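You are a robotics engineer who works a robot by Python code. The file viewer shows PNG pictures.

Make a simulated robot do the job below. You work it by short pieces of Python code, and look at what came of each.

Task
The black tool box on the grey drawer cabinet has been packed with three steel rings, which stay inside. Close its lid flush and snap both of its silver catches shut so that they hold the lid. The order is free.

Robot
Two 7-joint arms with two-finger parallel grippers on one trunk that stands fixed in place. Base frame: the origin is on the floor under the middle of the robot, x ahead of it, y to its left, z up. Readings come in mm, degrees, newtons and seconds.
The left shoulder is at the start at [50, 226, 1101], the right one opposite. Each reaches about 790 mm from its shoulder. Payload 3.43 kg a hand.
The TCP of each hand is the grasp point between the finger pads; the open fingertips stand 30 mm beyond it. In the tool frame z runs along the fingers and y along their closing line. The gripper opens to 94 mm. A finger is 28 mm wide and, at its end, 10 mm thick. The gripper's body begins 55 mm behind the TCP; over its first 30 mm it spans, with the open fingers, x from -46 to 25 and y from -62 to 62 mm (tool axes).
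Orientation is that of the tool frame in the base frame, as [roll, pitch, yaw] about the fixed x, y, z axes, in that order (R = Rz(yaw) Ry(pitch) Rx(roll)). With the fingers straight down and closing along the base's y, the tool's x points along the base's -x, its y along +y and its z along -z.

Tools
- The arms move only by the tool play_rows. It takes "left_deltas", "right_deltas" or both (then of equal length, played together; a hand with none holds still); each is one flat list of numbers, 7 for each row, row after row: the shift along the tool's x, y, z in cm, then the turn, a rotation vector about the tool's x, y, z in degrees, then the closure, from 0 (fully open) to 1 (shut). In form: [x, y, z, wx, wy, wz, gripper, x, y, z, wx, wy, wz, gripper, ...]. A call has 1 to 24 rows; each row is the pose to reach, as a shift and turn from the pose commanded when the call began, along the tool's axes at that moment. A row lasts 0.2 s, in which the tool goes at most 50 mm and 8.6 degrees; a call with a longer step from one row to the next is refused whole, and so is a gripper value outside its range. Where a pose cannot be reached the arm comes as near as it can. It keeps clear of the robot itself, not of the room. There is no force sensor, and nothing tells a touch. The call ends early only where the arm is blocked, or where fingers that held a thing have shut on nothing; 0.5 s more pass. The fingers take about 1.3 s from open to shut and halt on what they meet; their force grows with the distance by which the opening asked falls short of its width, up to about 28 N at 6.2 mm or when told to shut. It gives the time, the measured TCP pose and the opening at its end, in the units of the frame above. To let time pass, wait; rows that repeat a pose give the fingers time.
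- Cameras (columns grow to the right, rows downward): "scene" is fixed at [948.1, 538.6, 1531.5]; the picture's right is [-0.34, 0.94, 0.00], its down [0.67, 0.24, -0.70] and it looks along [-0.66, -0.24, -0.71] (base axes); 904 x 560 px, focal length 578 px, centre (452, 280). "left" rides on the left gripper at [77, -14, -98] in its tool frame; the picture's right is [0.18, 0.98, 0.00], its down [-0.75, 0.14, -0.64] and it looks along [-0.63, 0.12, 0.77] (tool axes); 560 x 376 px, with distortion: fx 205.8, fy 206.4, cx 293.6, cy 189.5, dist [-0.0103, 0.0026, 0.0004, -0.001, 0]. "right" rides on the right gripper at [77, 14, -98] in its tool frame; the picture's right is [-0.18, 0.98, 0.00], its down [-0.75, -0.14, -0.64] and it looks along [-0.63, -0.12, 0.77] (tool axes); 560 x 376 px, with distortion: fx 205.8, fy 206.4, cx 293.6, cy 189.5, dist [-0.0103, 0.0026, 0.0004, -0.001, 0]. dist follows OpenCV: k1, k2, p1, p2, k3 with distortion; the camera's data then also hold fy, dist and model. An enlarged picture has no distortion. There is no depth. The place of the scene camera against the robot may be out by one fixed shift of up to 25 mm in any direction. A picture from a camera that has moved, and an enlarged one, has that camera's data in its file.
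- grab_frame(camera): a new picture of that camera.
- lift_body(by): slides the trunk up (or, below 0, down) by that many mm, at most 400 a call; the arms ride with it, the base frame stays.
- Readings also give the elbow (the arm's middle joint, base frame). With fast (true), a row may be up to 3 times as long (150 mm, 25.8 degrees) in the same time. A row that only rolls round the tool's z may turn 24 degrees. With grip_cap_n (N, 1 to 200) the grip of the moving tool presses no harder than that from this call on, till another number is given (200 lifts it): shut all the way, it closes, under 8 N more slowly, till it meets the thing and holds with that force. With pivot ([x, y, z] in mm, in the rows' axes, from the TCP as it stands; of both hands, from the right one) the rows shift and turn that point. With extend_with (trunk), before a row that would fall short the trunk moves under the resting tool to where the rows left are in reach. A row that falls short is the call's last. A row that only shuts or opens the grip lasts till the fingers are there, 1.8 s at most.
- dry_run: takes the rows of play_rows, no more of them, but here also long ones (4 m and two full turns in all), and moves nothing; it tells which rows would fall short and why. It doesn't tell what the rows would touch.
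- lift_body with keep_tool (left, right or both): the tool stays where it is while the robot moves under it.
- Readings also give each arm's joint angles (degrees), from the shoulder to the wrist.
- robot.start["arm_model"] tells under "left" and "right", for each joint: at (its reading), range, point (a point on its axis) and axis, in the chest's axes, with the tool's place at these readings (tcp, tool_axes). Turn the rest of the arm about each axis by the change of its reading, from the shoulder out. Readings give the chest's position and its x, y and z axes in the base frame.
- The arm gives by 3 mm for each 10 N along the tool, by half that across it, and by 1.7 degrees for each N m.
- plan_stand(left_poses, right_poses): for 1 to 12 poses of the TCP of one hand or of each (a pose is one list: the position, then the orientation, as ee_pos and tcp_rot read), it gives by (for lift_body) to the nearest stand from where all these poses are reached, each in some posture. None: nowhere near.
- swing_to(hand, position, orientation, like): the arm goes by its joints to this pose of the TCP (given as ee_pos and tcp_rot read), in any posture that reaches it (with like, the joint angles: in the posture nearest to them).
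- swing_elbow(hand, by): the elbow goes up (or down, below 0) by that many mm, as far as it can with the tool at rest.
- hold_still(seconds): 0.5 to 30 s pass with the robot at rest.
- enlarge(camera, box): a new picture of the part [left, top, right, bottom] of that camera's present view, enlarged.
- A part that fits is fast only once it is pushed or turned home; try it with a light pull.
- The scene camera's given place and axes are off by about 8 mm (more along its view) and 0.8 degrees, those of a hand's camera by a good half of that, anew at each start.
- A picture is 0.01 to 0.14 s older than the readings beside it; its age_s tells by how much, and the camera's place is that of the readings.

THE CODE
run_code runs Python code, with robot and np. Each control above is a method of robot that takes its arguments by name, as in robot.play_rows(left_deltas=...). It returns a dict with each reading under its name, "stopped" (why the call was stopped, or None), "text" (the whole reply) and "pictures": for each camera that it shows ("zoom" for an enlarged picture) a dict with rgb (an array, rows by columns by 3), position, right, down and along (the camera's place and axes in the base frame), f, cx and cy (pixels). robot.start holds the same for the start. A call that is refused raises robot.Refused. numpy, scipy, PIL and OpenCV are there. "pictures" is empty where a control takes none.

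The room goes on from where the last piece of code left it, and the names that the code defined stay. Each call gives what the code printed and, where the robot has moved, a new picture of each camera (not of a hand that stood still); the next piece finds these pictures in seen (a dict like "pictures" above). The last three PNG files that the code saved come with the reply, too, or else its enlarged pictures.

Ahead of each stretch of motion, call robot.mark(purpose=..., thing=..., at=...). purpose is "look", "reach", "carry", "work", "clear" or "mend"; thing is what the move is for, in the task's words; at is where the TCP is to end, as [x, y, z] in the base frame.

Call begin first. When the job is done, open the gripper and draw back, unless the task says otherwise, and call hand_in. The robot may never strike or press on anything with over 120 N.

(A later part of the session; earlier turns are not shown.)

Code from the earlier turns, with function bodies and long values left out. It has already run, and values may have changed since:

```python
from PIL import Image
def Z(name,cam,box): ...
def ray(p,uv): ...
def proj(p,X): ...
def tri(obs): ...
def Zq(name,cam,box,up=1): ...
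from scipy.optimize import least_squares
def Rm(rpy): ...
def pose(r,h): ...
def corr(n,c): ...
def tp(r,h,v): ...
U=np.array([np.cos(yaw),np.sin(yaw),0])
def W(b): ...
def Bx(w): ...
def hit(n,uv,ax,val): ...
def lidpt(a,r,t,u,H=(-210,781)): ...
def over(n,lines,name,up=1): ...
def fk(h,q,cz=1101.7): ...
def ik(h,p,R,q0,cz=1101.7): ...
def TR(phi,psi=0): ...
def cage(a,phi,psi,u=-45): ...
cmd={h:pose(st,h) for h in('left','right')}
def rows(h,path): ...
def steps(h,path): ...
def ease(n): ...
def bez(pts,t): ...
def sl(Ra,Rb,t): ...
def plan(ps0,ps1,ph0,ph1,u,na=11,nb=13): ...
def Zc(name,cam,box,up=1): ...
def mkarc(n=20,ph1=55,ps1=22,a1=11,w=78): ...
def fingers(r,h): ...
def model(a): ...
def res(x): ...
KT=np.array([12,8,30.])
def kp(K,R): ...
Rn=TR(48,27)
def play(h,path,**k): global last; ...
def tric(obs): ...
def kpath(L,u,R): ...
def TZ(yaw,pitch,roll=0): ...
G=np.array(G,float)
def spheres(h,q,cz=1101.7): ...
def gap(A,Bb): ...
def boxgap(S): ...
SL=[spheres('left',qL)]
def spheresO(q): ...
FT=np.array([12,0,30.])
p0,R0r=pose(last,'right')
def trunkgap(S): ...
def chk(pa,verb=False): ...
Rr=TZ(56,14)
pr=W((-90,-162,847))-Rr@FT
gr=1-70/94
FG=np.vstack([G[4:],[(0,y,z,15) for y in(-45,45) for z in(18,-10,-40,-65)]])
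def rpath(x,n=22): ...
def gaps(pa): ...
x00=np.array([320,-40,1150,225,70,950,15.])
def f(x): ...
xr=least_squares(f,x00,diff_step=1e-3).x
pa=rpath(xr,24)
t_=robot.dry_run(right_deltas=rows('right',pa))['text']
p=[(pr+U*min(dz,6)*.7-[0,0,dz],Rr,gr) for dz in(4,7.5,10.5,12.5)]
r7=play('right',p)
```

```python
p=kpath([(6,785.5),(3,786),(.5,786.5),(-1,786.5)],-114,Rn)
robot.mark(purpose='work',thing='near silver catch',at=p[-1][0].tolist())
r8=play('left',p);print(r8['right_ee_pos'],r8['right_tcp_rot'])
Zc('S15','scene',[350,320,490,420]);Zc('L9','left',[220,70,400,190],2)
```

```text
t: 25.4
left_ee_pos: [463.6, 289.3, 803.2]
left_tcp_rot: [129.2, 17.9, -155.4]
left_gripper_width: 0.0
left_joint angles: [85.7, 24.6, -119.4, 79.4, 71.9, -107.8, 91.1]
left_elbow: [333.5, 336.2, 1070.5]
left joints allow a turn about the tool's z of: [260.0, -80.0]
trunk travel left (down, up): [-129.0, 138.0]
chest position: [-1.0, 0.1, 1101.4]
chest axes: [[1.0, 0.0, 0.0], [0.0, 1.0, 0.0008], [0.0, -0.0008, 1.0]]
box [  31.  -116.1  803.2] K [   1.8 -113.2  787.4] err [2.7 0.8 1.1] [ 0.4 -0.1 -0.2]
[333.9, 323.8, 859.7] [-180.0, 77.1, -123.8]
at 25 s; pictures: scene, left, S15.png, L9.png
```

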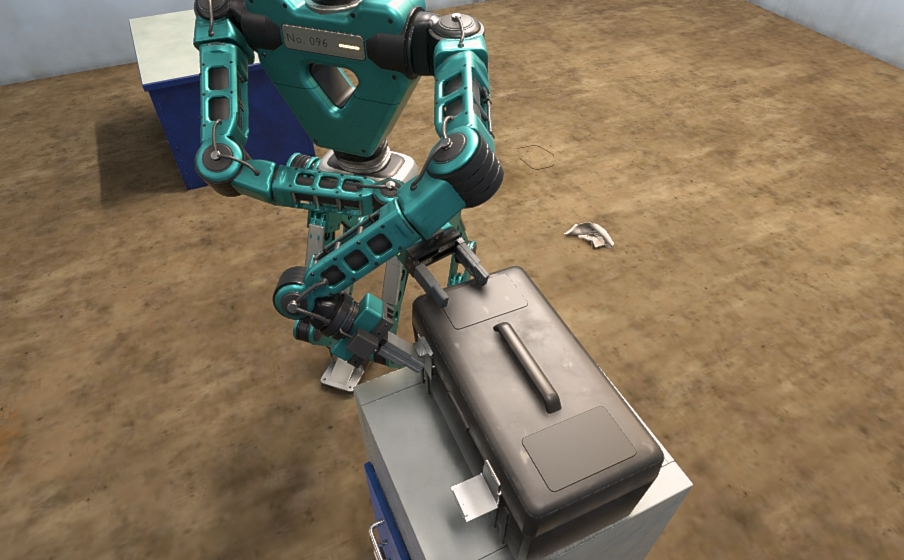

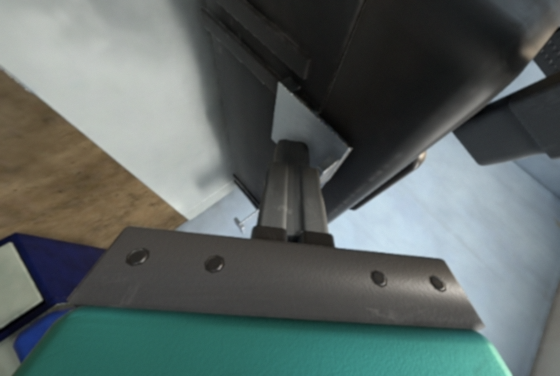

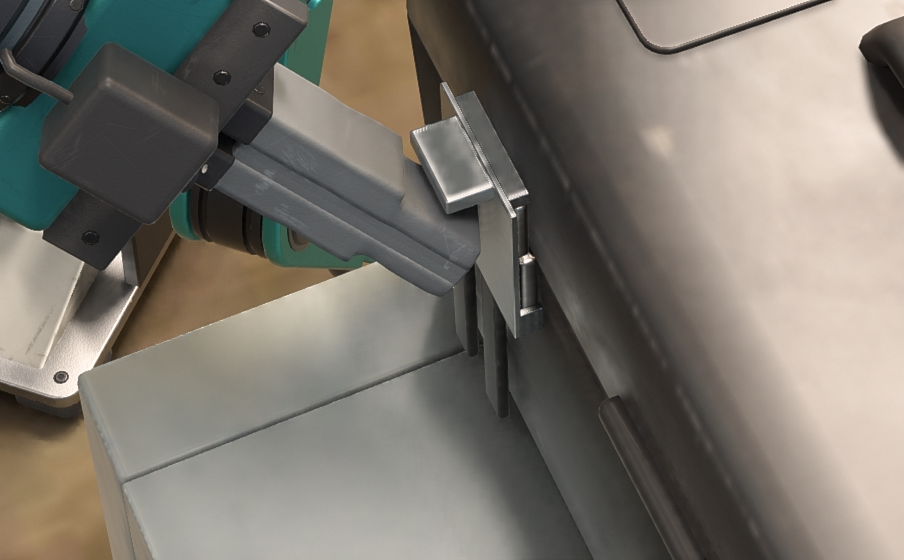

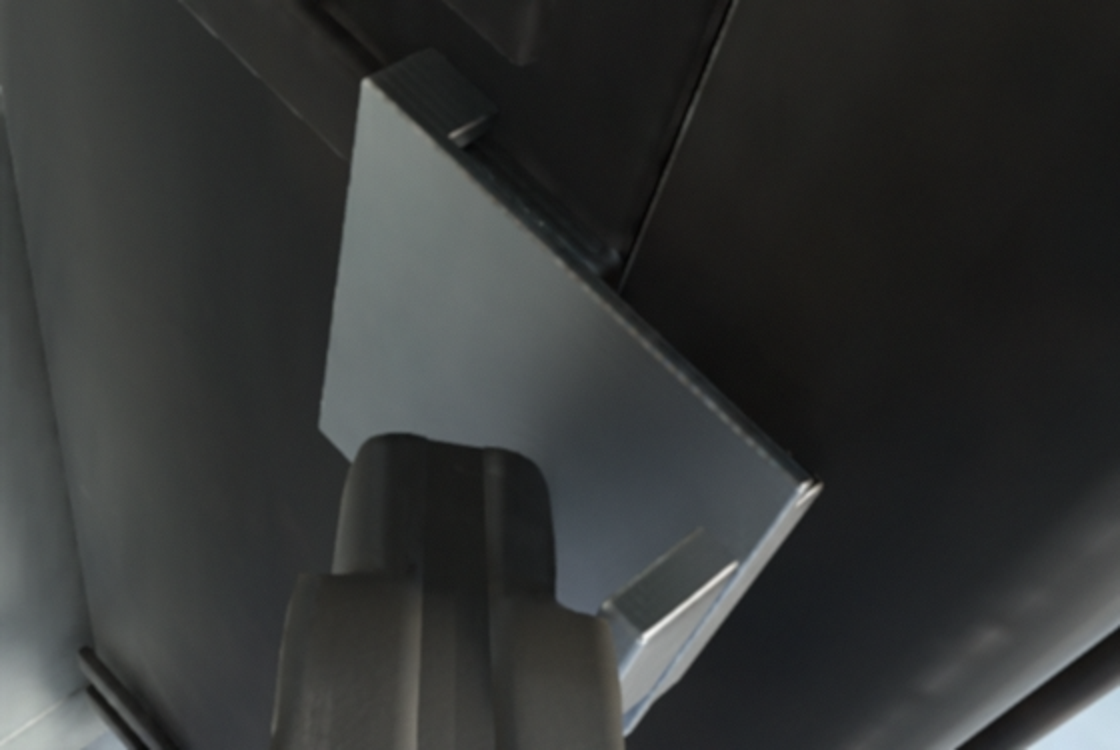

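```python
Zc('S16','scene',[430,440,560,560])
print(hit('S11',(246,221),2,755),hit('S11',(320,381),2,755),hit('z2',(240,237),2,755),hit('z2',(319,396),2,755))
print(tric(dict(S15=(443,83),L9=(808,485))))
FP=[]
for z in np.arange(-45,30.1,1.5):
    hx,hy=(14,15) if z<=3 else (12.5,10 if z<22 else 10-(z-22)/4)
    FP+=[(x,y,z) for x in np.linspace(-hx,hx,15) for y in np.linspace(-hy,hy,11) if z>29 or 1.6<z<=3 or abs(x)>hx-.1 or abs(y)>hy-.1]
FP=np.array(FP);HF=(0.,760.)
def coll(b,th):
    c,s=np.cos(np.radians(th)),np.sin(np.radians(th));dn,dz=b[:,0]-HF[0],b[:,2]-HF[1];r=dn*c+dz*s;t=-dn*s+dz*c;du=abs(b[:,1]-111.5)
    return ((r>-5)&(r<50.5)&(t>-7.2)&(t<-4.5)&(du<25.5))|((r>45)&(r<49.5)&(t>-20)&(t<0)&(du<15.5))
def sim(pa):
    q=np.array(last['left_joint angles']);SR=spheresO(np.array(last['right_joint angles']))
    for p,R,g in pa:
        b=Bx(p+FP@R.T);hitth=[th for th in range(0,100) if coll(b,th).any()];q,e=ik('left',p,R,q);S=spheres('left',q)
        print(Bx(p+R@KT),'ik',round(e,1),round(q[3]),'gapR',round(gap(S,SR)),'box',round(boxgap(S)),(max(hitth),b[coll(b,max(hitth))].mean(0)) if hitth else '')
Rf=TR(37,45);Rf2=TR(42,39)
tr=[]
for t in ease(14):
    R=sl(Rn,Rf,t*1.15);tr.append((kp(bez([(-1,-114,786.5),(62,-112,780),(40,-10,775),(34,45,728),(22,88,717)],t),R),R,1))
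sw=[]
L_=[(23,88,725),(25,89,736),(27,91,747),(28,94,757),(27.5,97,765),(25,100,772),(21,102,778),(17,103,782),(13,104,784.5),(10,104,786),(8,104,786.5)]
for i,K in enumerate(L_):
    R=sl(Rf,Rf2,(i-1)/6);sw.append((kp(K,R),R,1))
sim(tr+sw);print(steps('left',tr+sw));print(robot.dry_run(left_deltas=rows('left',tr+sw[1:]))['text'])
```

```text
[ 49.6  85.1 755. ] [ 50.9 136.2 755. ] [ 53.3  88.7 755. ] [ 53.  139.8 755. ]
(array([  -0.7, -137.9,  812. ]), [1.0, 1.0])
[   5.8 -113.3  785.8] ik 0.0 78 gapR 49 box 50 
[  15.6 -110.1  784.5] ik 0.0 76 gapR 57 box 55 
[  25.6 -102.4  782.5] ik 0.0 74 gapR 66 box 60 
[ 33.8 -89.  779.6] ik 0.0 71 gapR 73 box 63 
[ 38.9 -70.2 775.4] ik 0.0 68 gapR 78 box 63 
[ 40.9 -47.2 769.3] ik 0.0 65 gapR 83 box 60 
[ 40.3 -22.1 761.6] ik 0.0 61 gapR 80 box 53 
[ 38.    2.8 752.5] ik 0.0 57 gapR 75 box 46 
[ 34.8  25.8 743. ] ik 0.0 53 gapR 68 box 39 
[ 31.5  45.6 734.1] ik 0.0 49 gapR 60 box 33 
[ 28.3  61.8 726.8] ik 0.0 46 gapR 53 box 27 
[ 25.5  74.2 721.5] ik 0.0 41 gapR 44 box 24 
[ 23.4  83.  718.4] ik 0.0 36 gapR 36 box 21 
[ 22.  88. 717.] ik 0.0 34 gapR 31 box 20 
[ 23.  88. 725.] ik 0.0 36 gapR 39 box 21 (10, array([ 40.6,  86.2, 760. ]))
[ 25.  89. 736.] ik 0.0 38 gapR 49 box 23 (24, array([ 43.2,  86.2, 771.8]))
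[ 27.  91. 747.] ik 0.0 37 gapR 51 box 27 (34, array([ 45.6,  86.4, 782.4]))
[ 28.  94. 757.] ik 0.0 34 gapR 53 box 31 (49, array([ 45.9,  97.7, 782.5]))
[ 27.5  97.  765. ] ik 0.0 32 gapR 53 box 35 (55, array([ 43.1, 101.5, 787.1]))
[ 25. 100. 772.] ik 0.0 30 gapR 53 box 38 (62, array([ 39.1, 105.2, 791.7]))
[ 21. 102. 778.] ik 0.0 28 gapR 54 box 39 (70, array([ 34.4, 105.7, 796.4]))
[ 17. 103. 782.] ik 0.0 27 gapR 54 box 40 (76, array([ 30.1, 108.6, 799.5]))
[ 13.  104.  784.5] ik 0.0 30 gapR 61 box 39 (82, array([ 25.9, 100.8, 801.9]))
[ 10. 104. 786.] ik 0.0 32 gapR 65 box 38 (85, array([ 23.3, 106.3, 803.8]))
[  8.  104.  786.5] ik 0.0 33 gapR 68 box 37 (88, array([ 18.1, 112.2, 800. ]))
(np.float64(25.538572188055333), np.float64(2.3666894066879465))
every row is in reach
at 25 s; pictures: scene, S16.png
```

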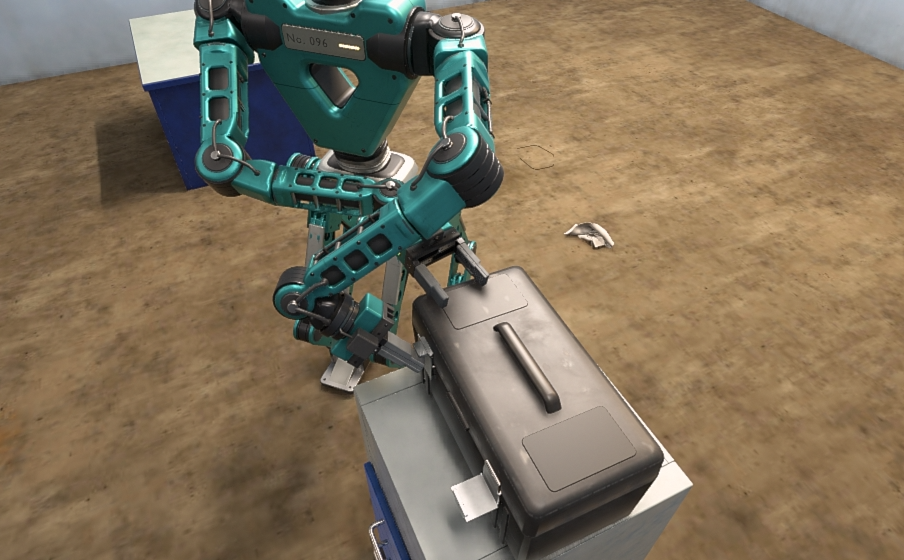

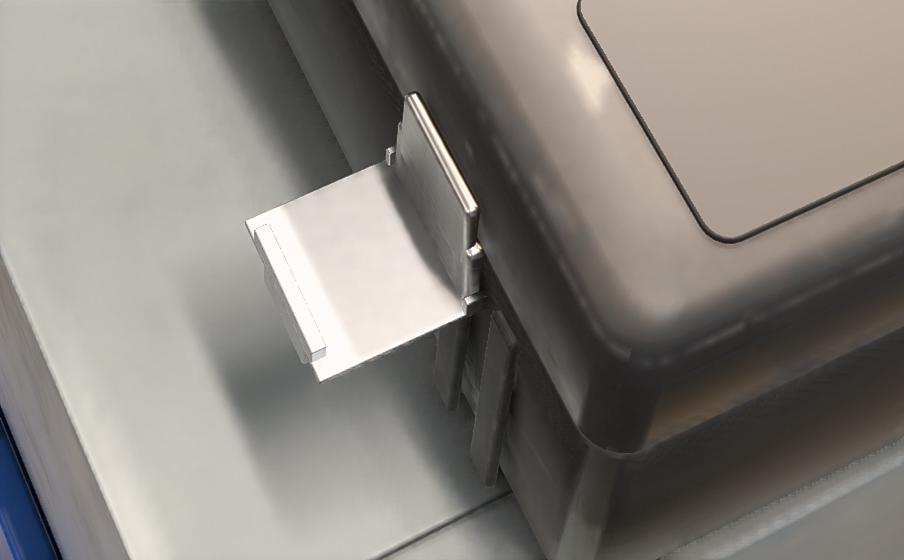

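```python
robot.mark(purpose='reach',thing='far silver catch',at=tr[-1][0].tolist())
r9=play('left',tr);print(r9['right_ee_pos'],r9['right_tcp_rot'])
Zc('S17','scene',[400,420,560,540]);Zc('L10','left',[200,40,440,200],2)
```

```text
t: 28.7
left_ee_pos: [608.6, 412.8, 737.6]
left_tcp_rot: [133.5, 34.2, -165.5]
left_gripper_width: 0.0
left_joint angles: [72.7, 17.6, -122.5, 33.7, 53.6, -71.4, 72.4]
left_elbow: [327.5, 300.3, 1004.1]
left joints allow a turn about the tool's z of: [240.0, -100.0]
trunk travel left (down, up): [-129.0, 138.0]
chest position: [-0.5, -0.1, 1102.2]
chest axes: [[1.0, 0.0, 0.0011], [0.0, 1.0, 0.0009], [-0.0011, -0.0009, 1.0]]
box [ 46.9  73.6 737.6] K [ 22.7  86.2 718.6] err [ 0.7 -1.6  1.7] [ 0.1  0.3 -0. ]
[333.5, 323.3, 859.7] [-180.0, 77.1, -123.8]
at 29 s; pictures: scene, left, S17.png, L10.png
```

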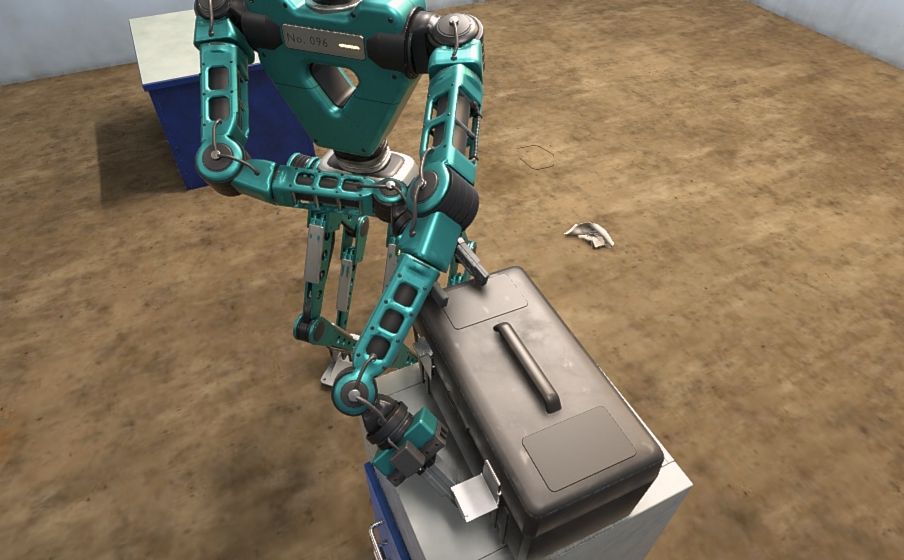

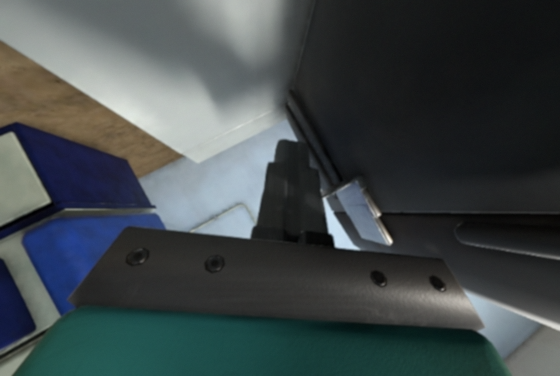

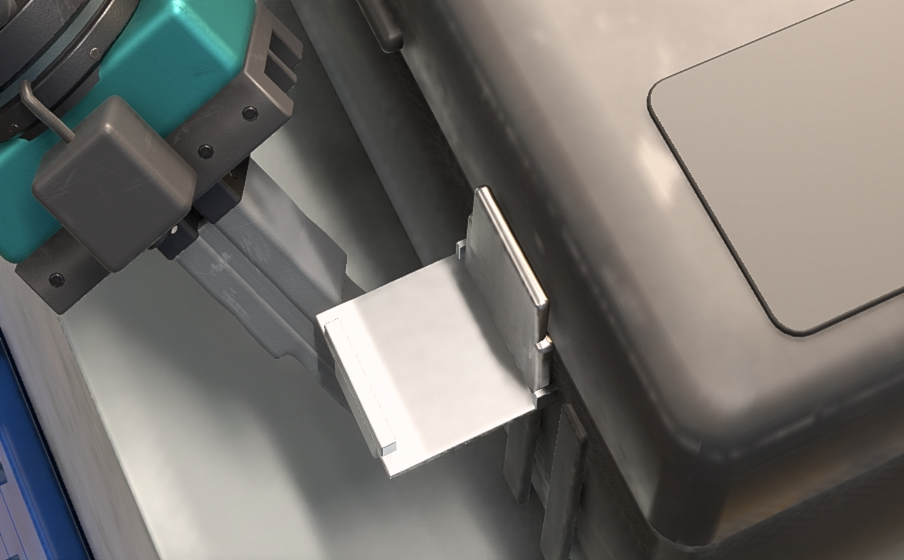

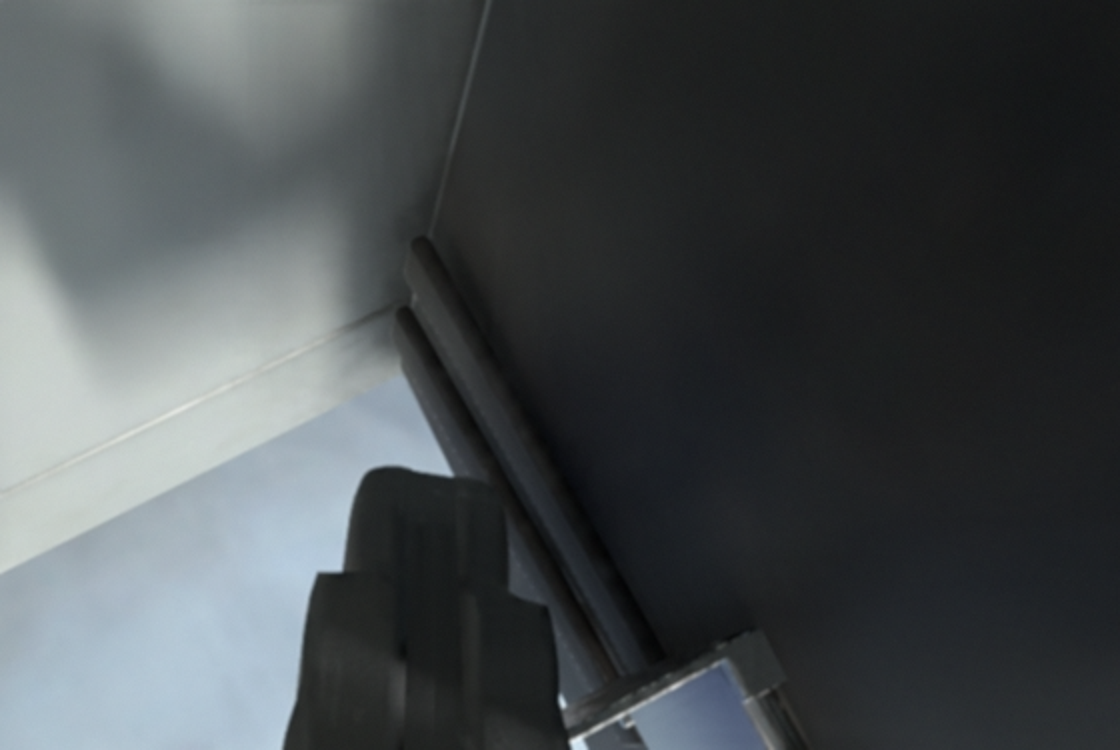

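```python
p=sw[:-1]+[(kp(K,Rf2),Rf2,1) for K in[(7,104,786.5),(4.5,104,786.5)]]
robot.mark(purpose='work',thing='far silver catch',at=p[-1][0].tolist())
r10=play('left',p);print(r10['right_ee_pos'],r10['right_tcp_rot'])
Zc('S18','scene',[400,420,560,540]);Zc('L11','left',[240,90,420,210],2)
```

```text
t: 31.4
left_ee_pos: [613.4, 439.7, 807.3]
left_tcp_rot: [130.9, 28.4, -163.1]
left_gripper_width: 0.0
left_joint angles: [79.6, 21.0, -118.8, 34.5, 56.5, -79.3, 60.0]
left_elbow: [332.9, 315.5, 1038.6]
left joints allow a turn about the tool's z of: [230.0, -110.0]
trunk travel left (down, up): [-129.0, 138.0]
chest position: [0.1, -0.2, 1101.6]
chest axes: [[1.0, 0.0, 0.0003], [0.0, 1.0, 0.0007], [-0.0003, -0.0007, 1.0]]
box [ 31.4  96.1 807.3] K [  4.9 105.8 789.6] err [0.3 1.7 3.2] [ 0.  -0.3 -0.5]
[334.0, 323.3, 859.7] [-180.0, 77.1, -123.8]
at 31 s; pictures: scene, left, S18.png, L11.png
```

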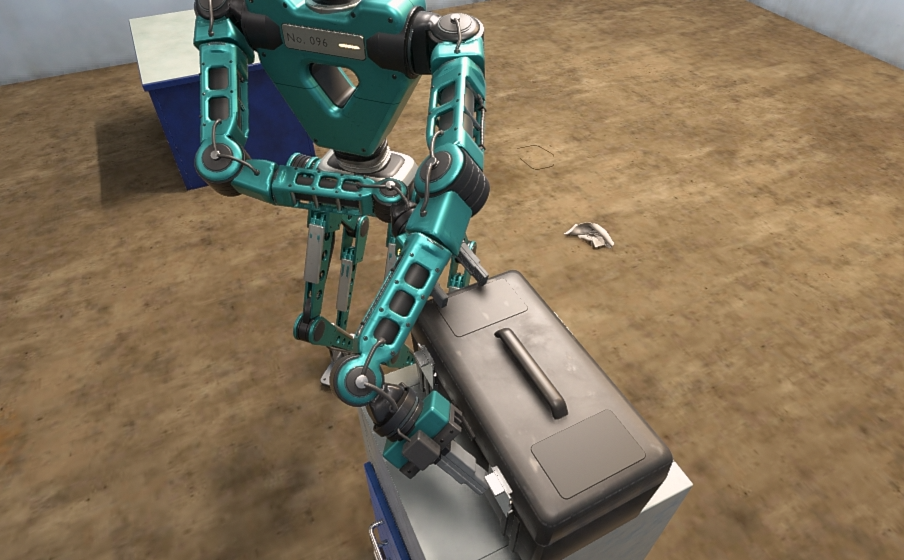

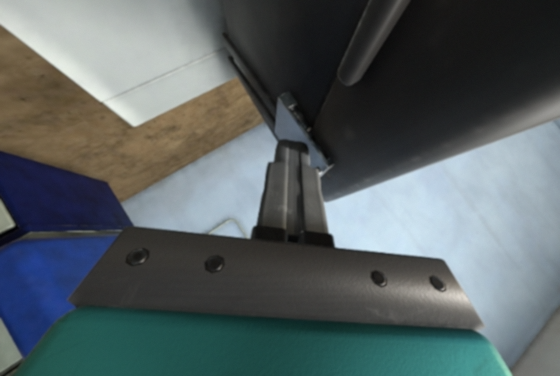

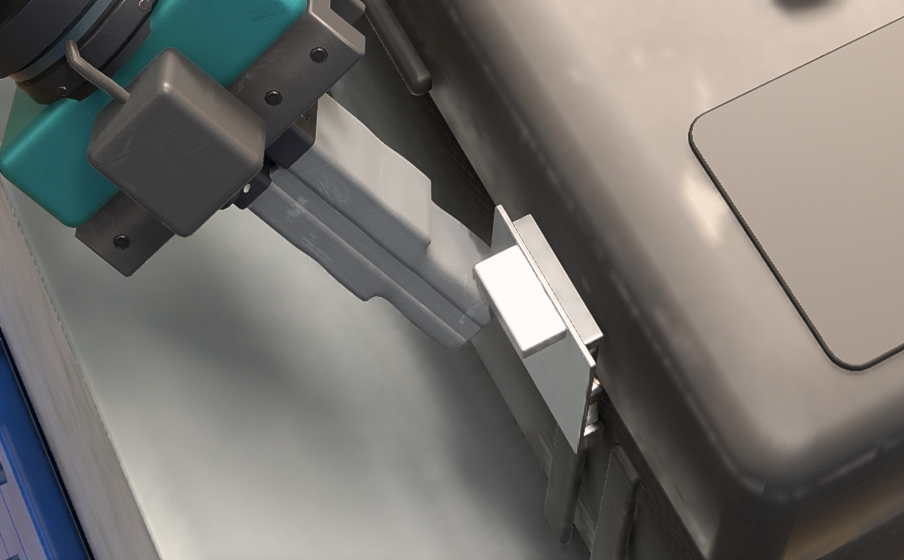

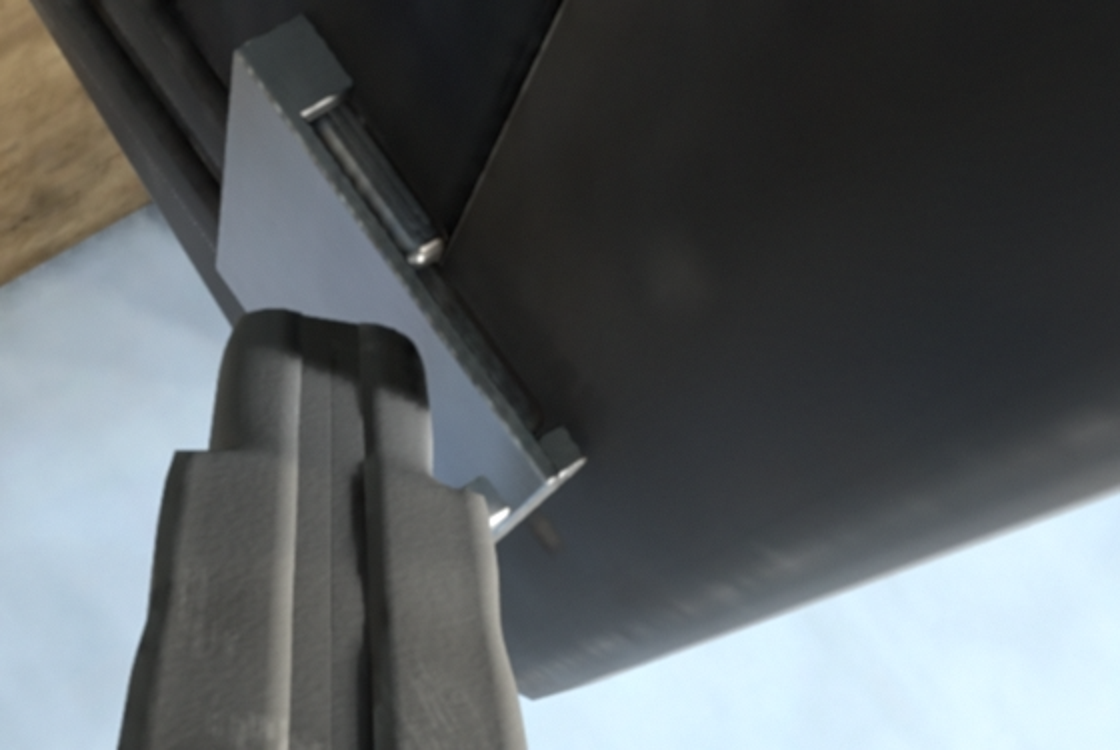

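```python
for k,o in dict(ftop1=dict(S18=(499,206),L11=(552,481)),hook1=dict(S18=(528,215),L11=(585,461)),fbot2=dict(S18=(577,451),L11=(216,268)),tabi=dict(S18=(517,246),L11=(507,514))).items():print(k,*tric(o))
print(hit('S18',(593,367),2,812),hit('L11',(240,50),1,96))
Zc('S19','scene',[475,460,535,520]);Zc('S20','scene',[380,230,570,380])
f=robot.grab_frame(camera='right')['pictures']['right'];Image.fromarray(f['rgb']).save('rr.png')
print([hit('S18',uv,2,840) for uv in[(690,132),(855,369)]],[hit('S17',uv,2,840) for uv in[(648,97),(798,335)]])
```

```text
ftop1 [  2.  103.  812.6] [0.6, 0.6]
hook1 [ -4.5 108.5 812.3] [0.2, 0.2]
fbot2 [  1.5 154.1 757.1] [0.8, 0.8]
tabi [  3.  115.3 812. ] [0.7, 0.7]
[  0.3 153.9 812. ] [  6.   96.  760.6]
[array([-48.5, 117.7, 840. ]), array([-52.4, 193.2, 840. ])] [array([-43.4, 103.6, 840. ]), array([-44. , 179.3, 840. ])]
at 31 s; pictures: S19.png, S20.png, rr.png
```

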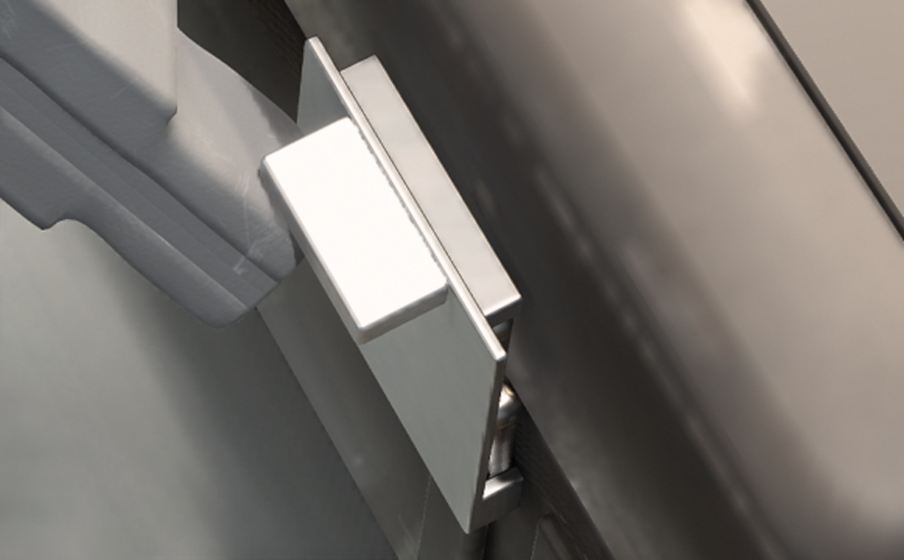

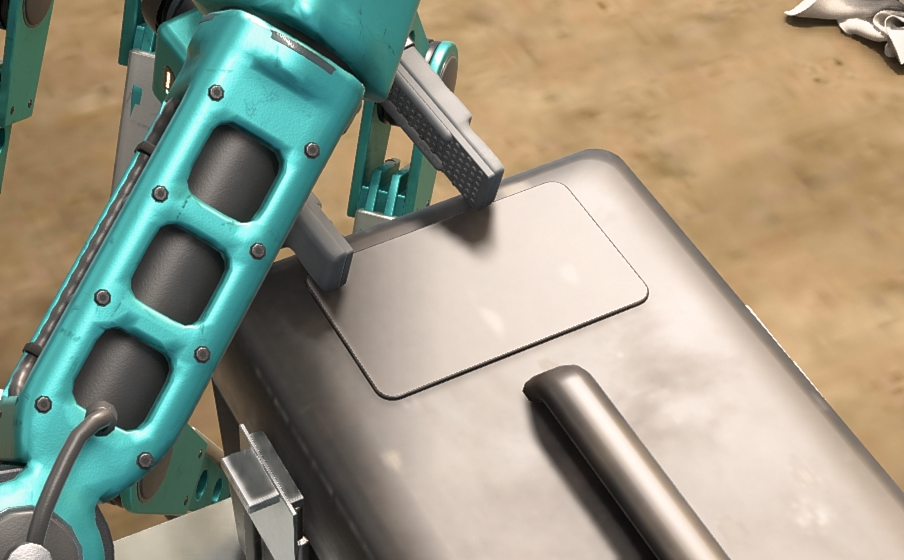

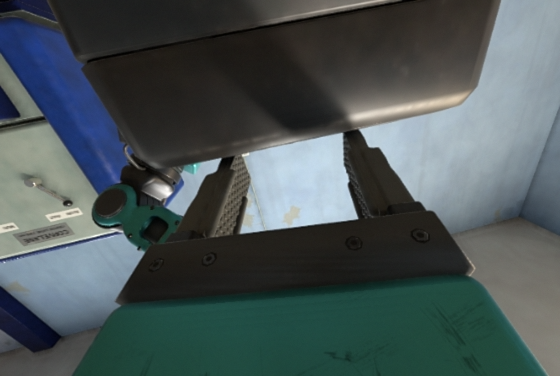

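```python
def ang(n,a,b,u):
    A,B_=hit(n,a,1,u),hit(n,b,1,u);return A,B_,round(np.degrees(np.arctan2(B_[0]-A[0],B_[2]-A[2])),1)
print('far',ang('L11',(236,52),(545,481),103),ang('S19',(470,531),(497,360),154))
print('near shut',ang('L9',(364,80),(799,488),-138),ang('S15',(516,337),(512,217),-87))
print('near before',ang('L8',(422,45),(783,481),-138),ang('S14',(516,338),(484,231),-87))
pl,Rl=cmd['left'];Rb=TR(35,39)
back=[]
for i,t in enumerate(ease(12)):
    R=sl(Rl,Rb,t);back.append((kp(bez([(4.5,104,786.5),(62,95,778),(85,60,830),(90,20,915)],t),R),R,1 if i<5 else 0))
print([Bx(p+R@KT).round().tolist() for p,R,g in back],steps('left',back),robot.dry_run(left_deltas=rows('left',back))['text'])
```

```text
far (array([  3.3, 103. , 756.9]), array([  3.3, 103. , 811.9]), np.float64(-0.1)) (array([  0.5, 154. , 756.4]), array([  1. , 154. , 813.1]), np.float64(0.5))
near shut (array([  -0.3, -138. ,  756. ]), array([  -0.7, -138. ,  812.2]), np.float64(-0.4)) (array([  1.5, -87. , 754.8]), array([  1.4, -87. , 811. ]), np.float64(-0.1))
near before (array([  -0.4, -138. ,  755. ]), array([   8.1, -138. ,  810.1]), np.float64(8.8)) (array([  1.6, -87. , 754.3]), array([  9.7, -87. , 809.6]), np.float64(8.4))
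[[11.0, 103.0, 786.0], [20.0, 101.0, 786.0], [32.0, 97.0, 788.0], [45.0, 91.0, 793.0], [57.0, 83.0, 802.0], [67.0, 74.0, 816.0], [75.0, 63.0, 833.0], [81.0, 52.0, 852.0], [85.0, 41.0, 873.0], [88.0, 32.0, 891.0], [89.0, 24.0, 906.0], [90.0, 20.0, 915.0]] (np.float64(23.541091263712442), np.float64(0.7960069444444481)) every row is in reach
at 31 s; pictures: scene
```

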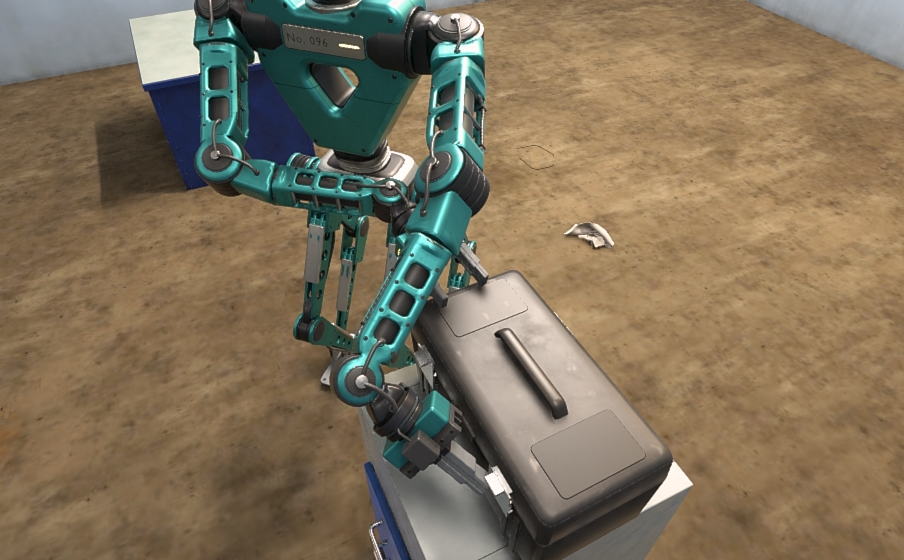

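```python
robot.mark(purpose='clear',thing='far silver catch',at=back[-1][0].tolist())
r11=play('left',back)
Zc('S21','scene',[475,460,535,520]);Zc('S22','scene',[400,330,460,390])
SL[0]=spheres('left',np.array(last['left_joint angles']))
pr0=cmd['right'][0];Re=TZ(68,18)
rb=[(bez([pr0,pr0+[0,0,45],pr0+[-15,-35,65],pr0+[-35,-100,80]],t),sl(Rr,Re,t*t),gr if i<3 else 0) for i,t in enumerate(ease(10))]
print(gaps(rb).T,steps('right',rb),robot.dry_run(right_deltas=rows('right',rb))['text'])
```

```text
t: 34.7
left_ee_pos: [611.5, 321.5, 935.7]
left_tcp_rot: [138.2, 31.2, -159.6]
left_gripper_width: 93.9
left_joint angles: [95.9, 21.4, -112.7, 58.1, 60.6, -98.4, 68.6]
left_elbow: [339.7, 318.7, 1121.2]
left joints allow a turn about the tool's z of: [240.0, -110.0]
trunk travel left (down, up): [-129.0, 138.0]
chest position: [0.3, 0.1, 1101.7]
chest axes: [[1.0, 0.0, 0.0007], [0.0, 1.0, 0.0007], [-0.0007, -0.0007, 1.0]]
box [113.3  10.9 935.7] K [ 89.1  20.5 914.9] err [-1.   0.4  0. ] [ 0.2 -0.1 -0.2]
[[145.9 136.2 124.9 114.1 105.9 101.9 102.6 106.8 111.1 114.4]
 [101.2  95.3  88.7  82.6  77.7  74.6  73.   72.9  73.4  74. ]
 [  0.1  10.1  22.   34.   45.   54.3  62.4  71.1  79.1  84.1]] (np.float64(20.21601673505126), np.float64(2.253848867828119)) every row is in reach
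at 35 s; pictures: scene, left, S21.png, S22.png
```

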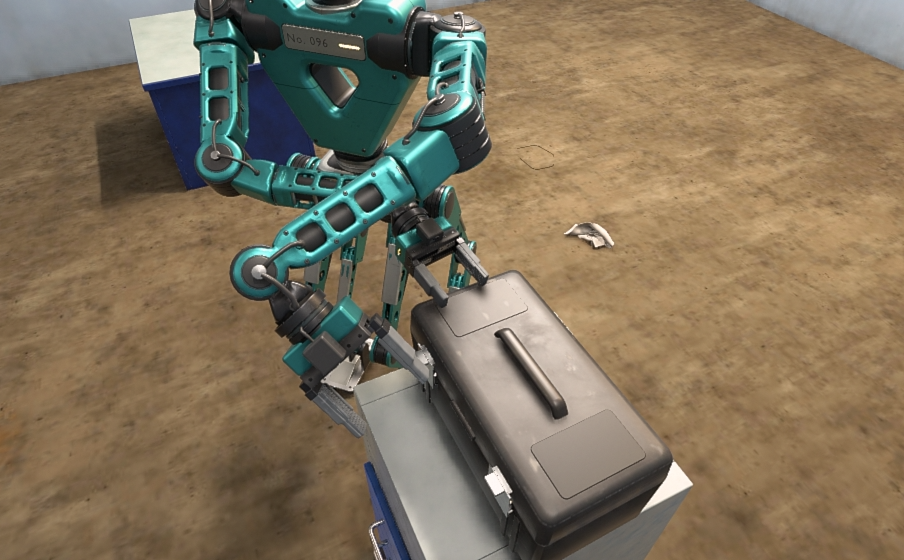

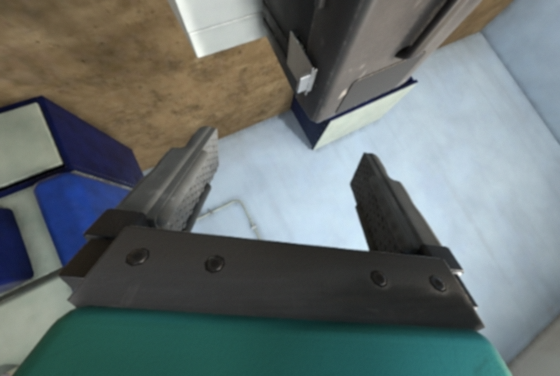

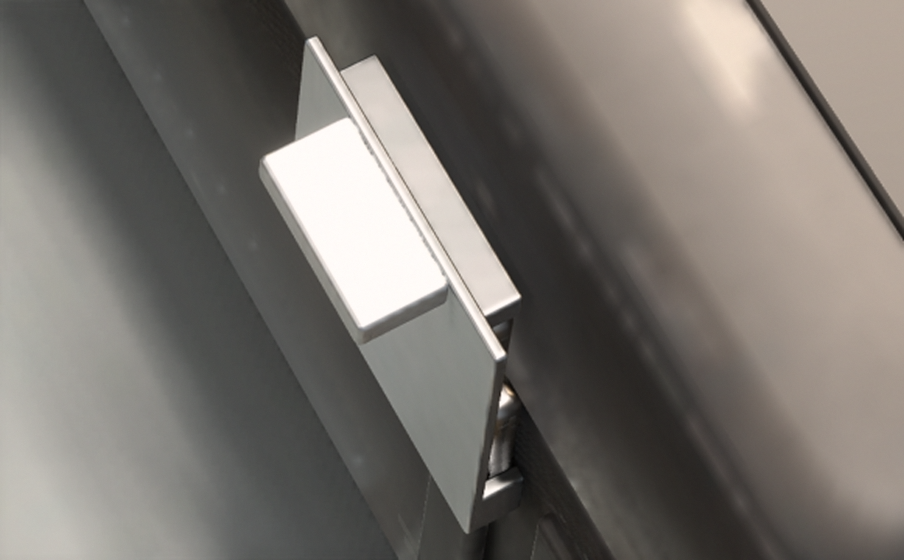

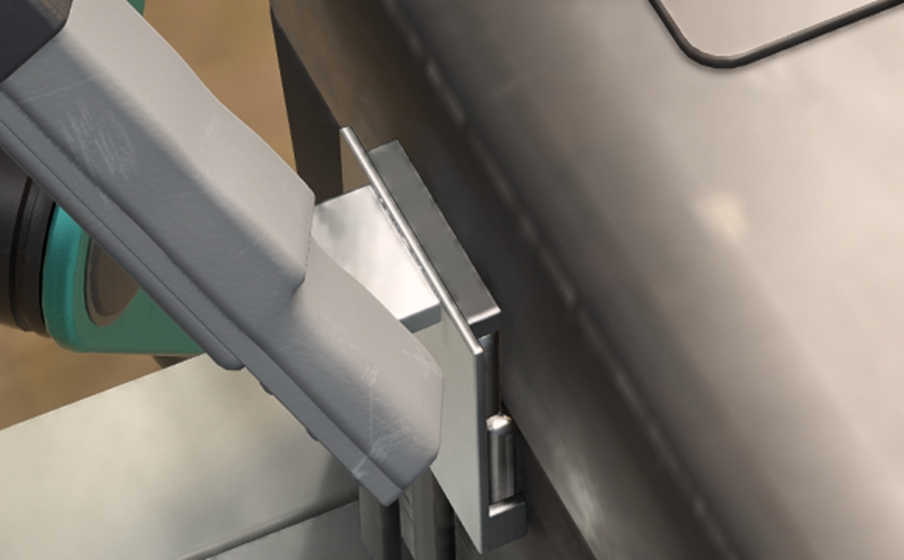

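```python
robot.mark(purpose='clear',thing='lid of the black tool box',at=rb[-1][0].tolist())
r12=play('right',rb)
Zc('S23','scene',[475,460,535,520]);Zc('S24','scene',[400,330,460,390]);Zc('L12','left',[260,15,380,115],2)
print('far',ang('S23',(470,531),(497,360),154),'near',ang('S24',(480,552),(478,352),-71))
```

```text
t: 37.1
right_ee_pos: [299.4, 220.6, 934.4]
right_tcp_rot: [-179.4, 72.2, -111.6]
right_gripper_width: 94.0
right_joint angles: [70.7, 2.8, -98.5, 115.8, 2.6, -49.4, 73.4]
right_elbow: [335.7, -224.4, 995.2]
right joints allow a turn about the tool's z of: [120.0, -130.0]
trunk travel left (down, up): [-129.0, 138.0]
chest position: [0.3, -1.1, 1101.9]
chest axes: [[1.0, 0.0, 0.0], [0.0, 1.0, 0.0], [0.0, 0.0, 1.0]]
box [ -37.2 -280.6  934.4] K [ -54.1 -260.6  913.8] err [ 2.3 -1.4  1. ] [ 0.2 -0.2 -0.1]
far (array([  0.5, 154. , 756.4]), array([  1. , 154. , 813.1]), np.float64(0.5)) near (array([  6. , -71. , 754.2]), array([  5.2, -71. , 810.4]), np.float64(-0.9))
at 37 s; pictures: scene, right, S23.png, S24.png, L12.png
```

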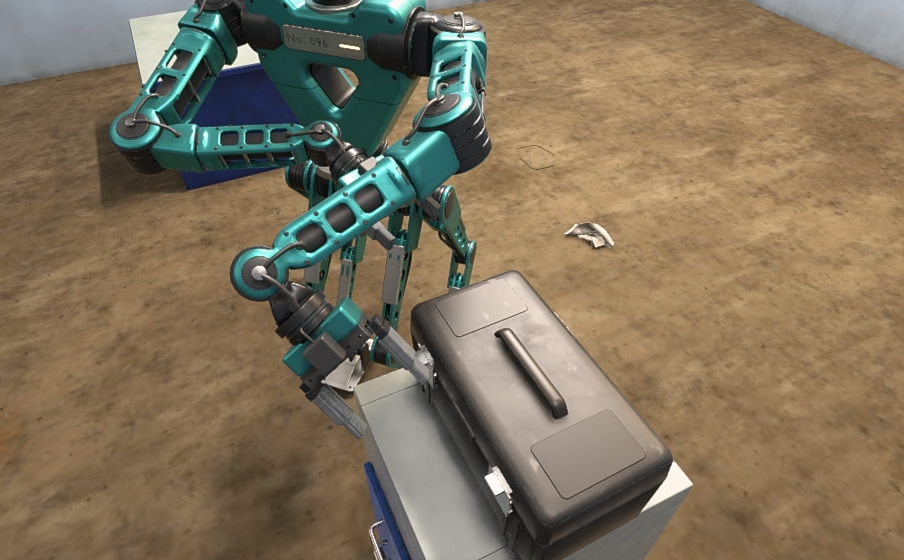

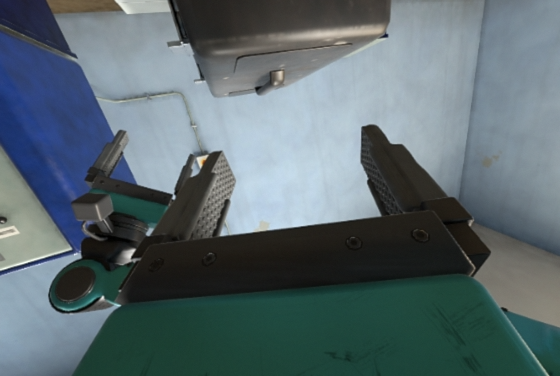

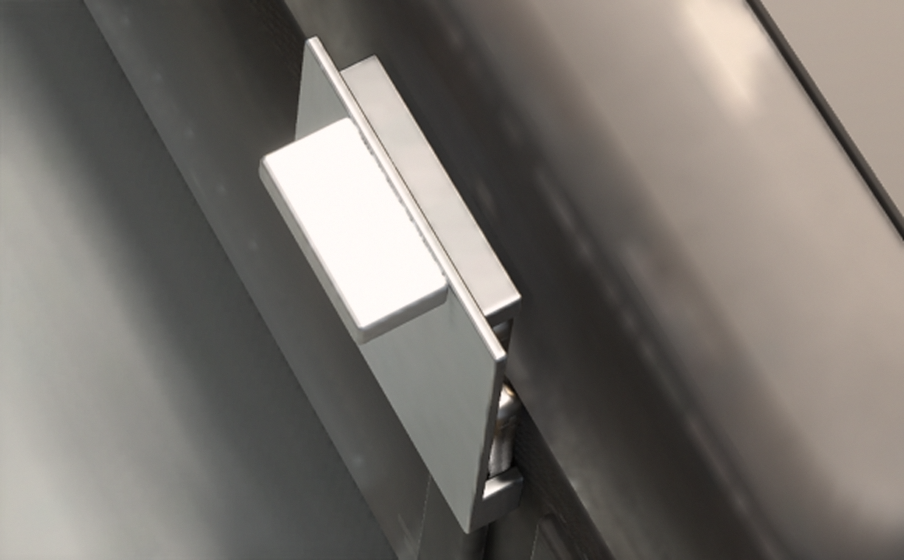

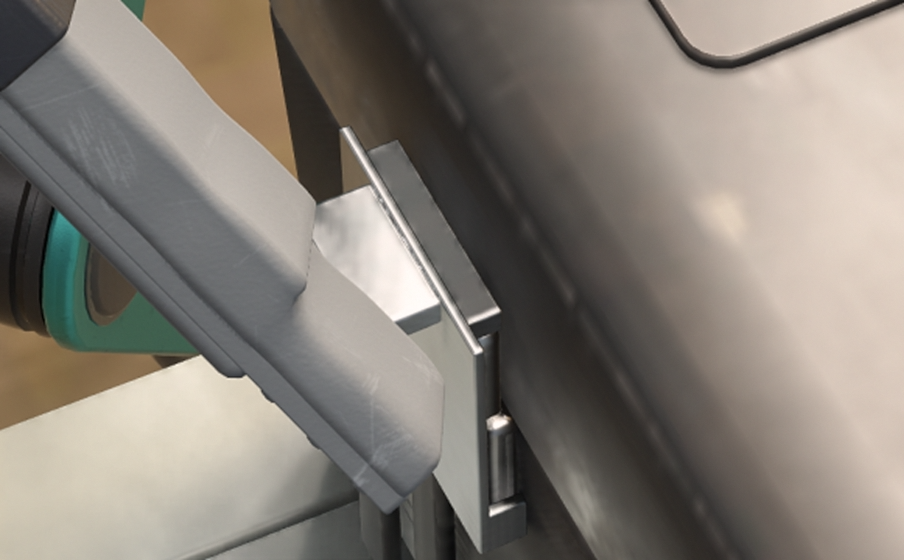

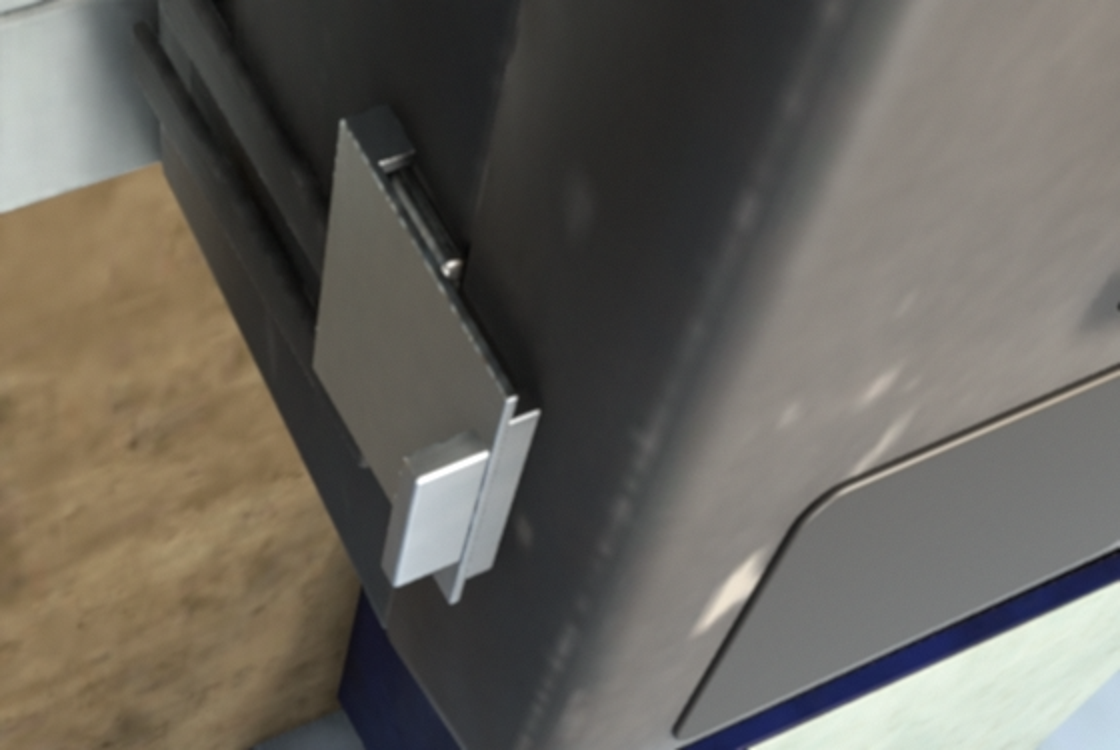

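Request:
hand_in()

```text
Handed in.
```

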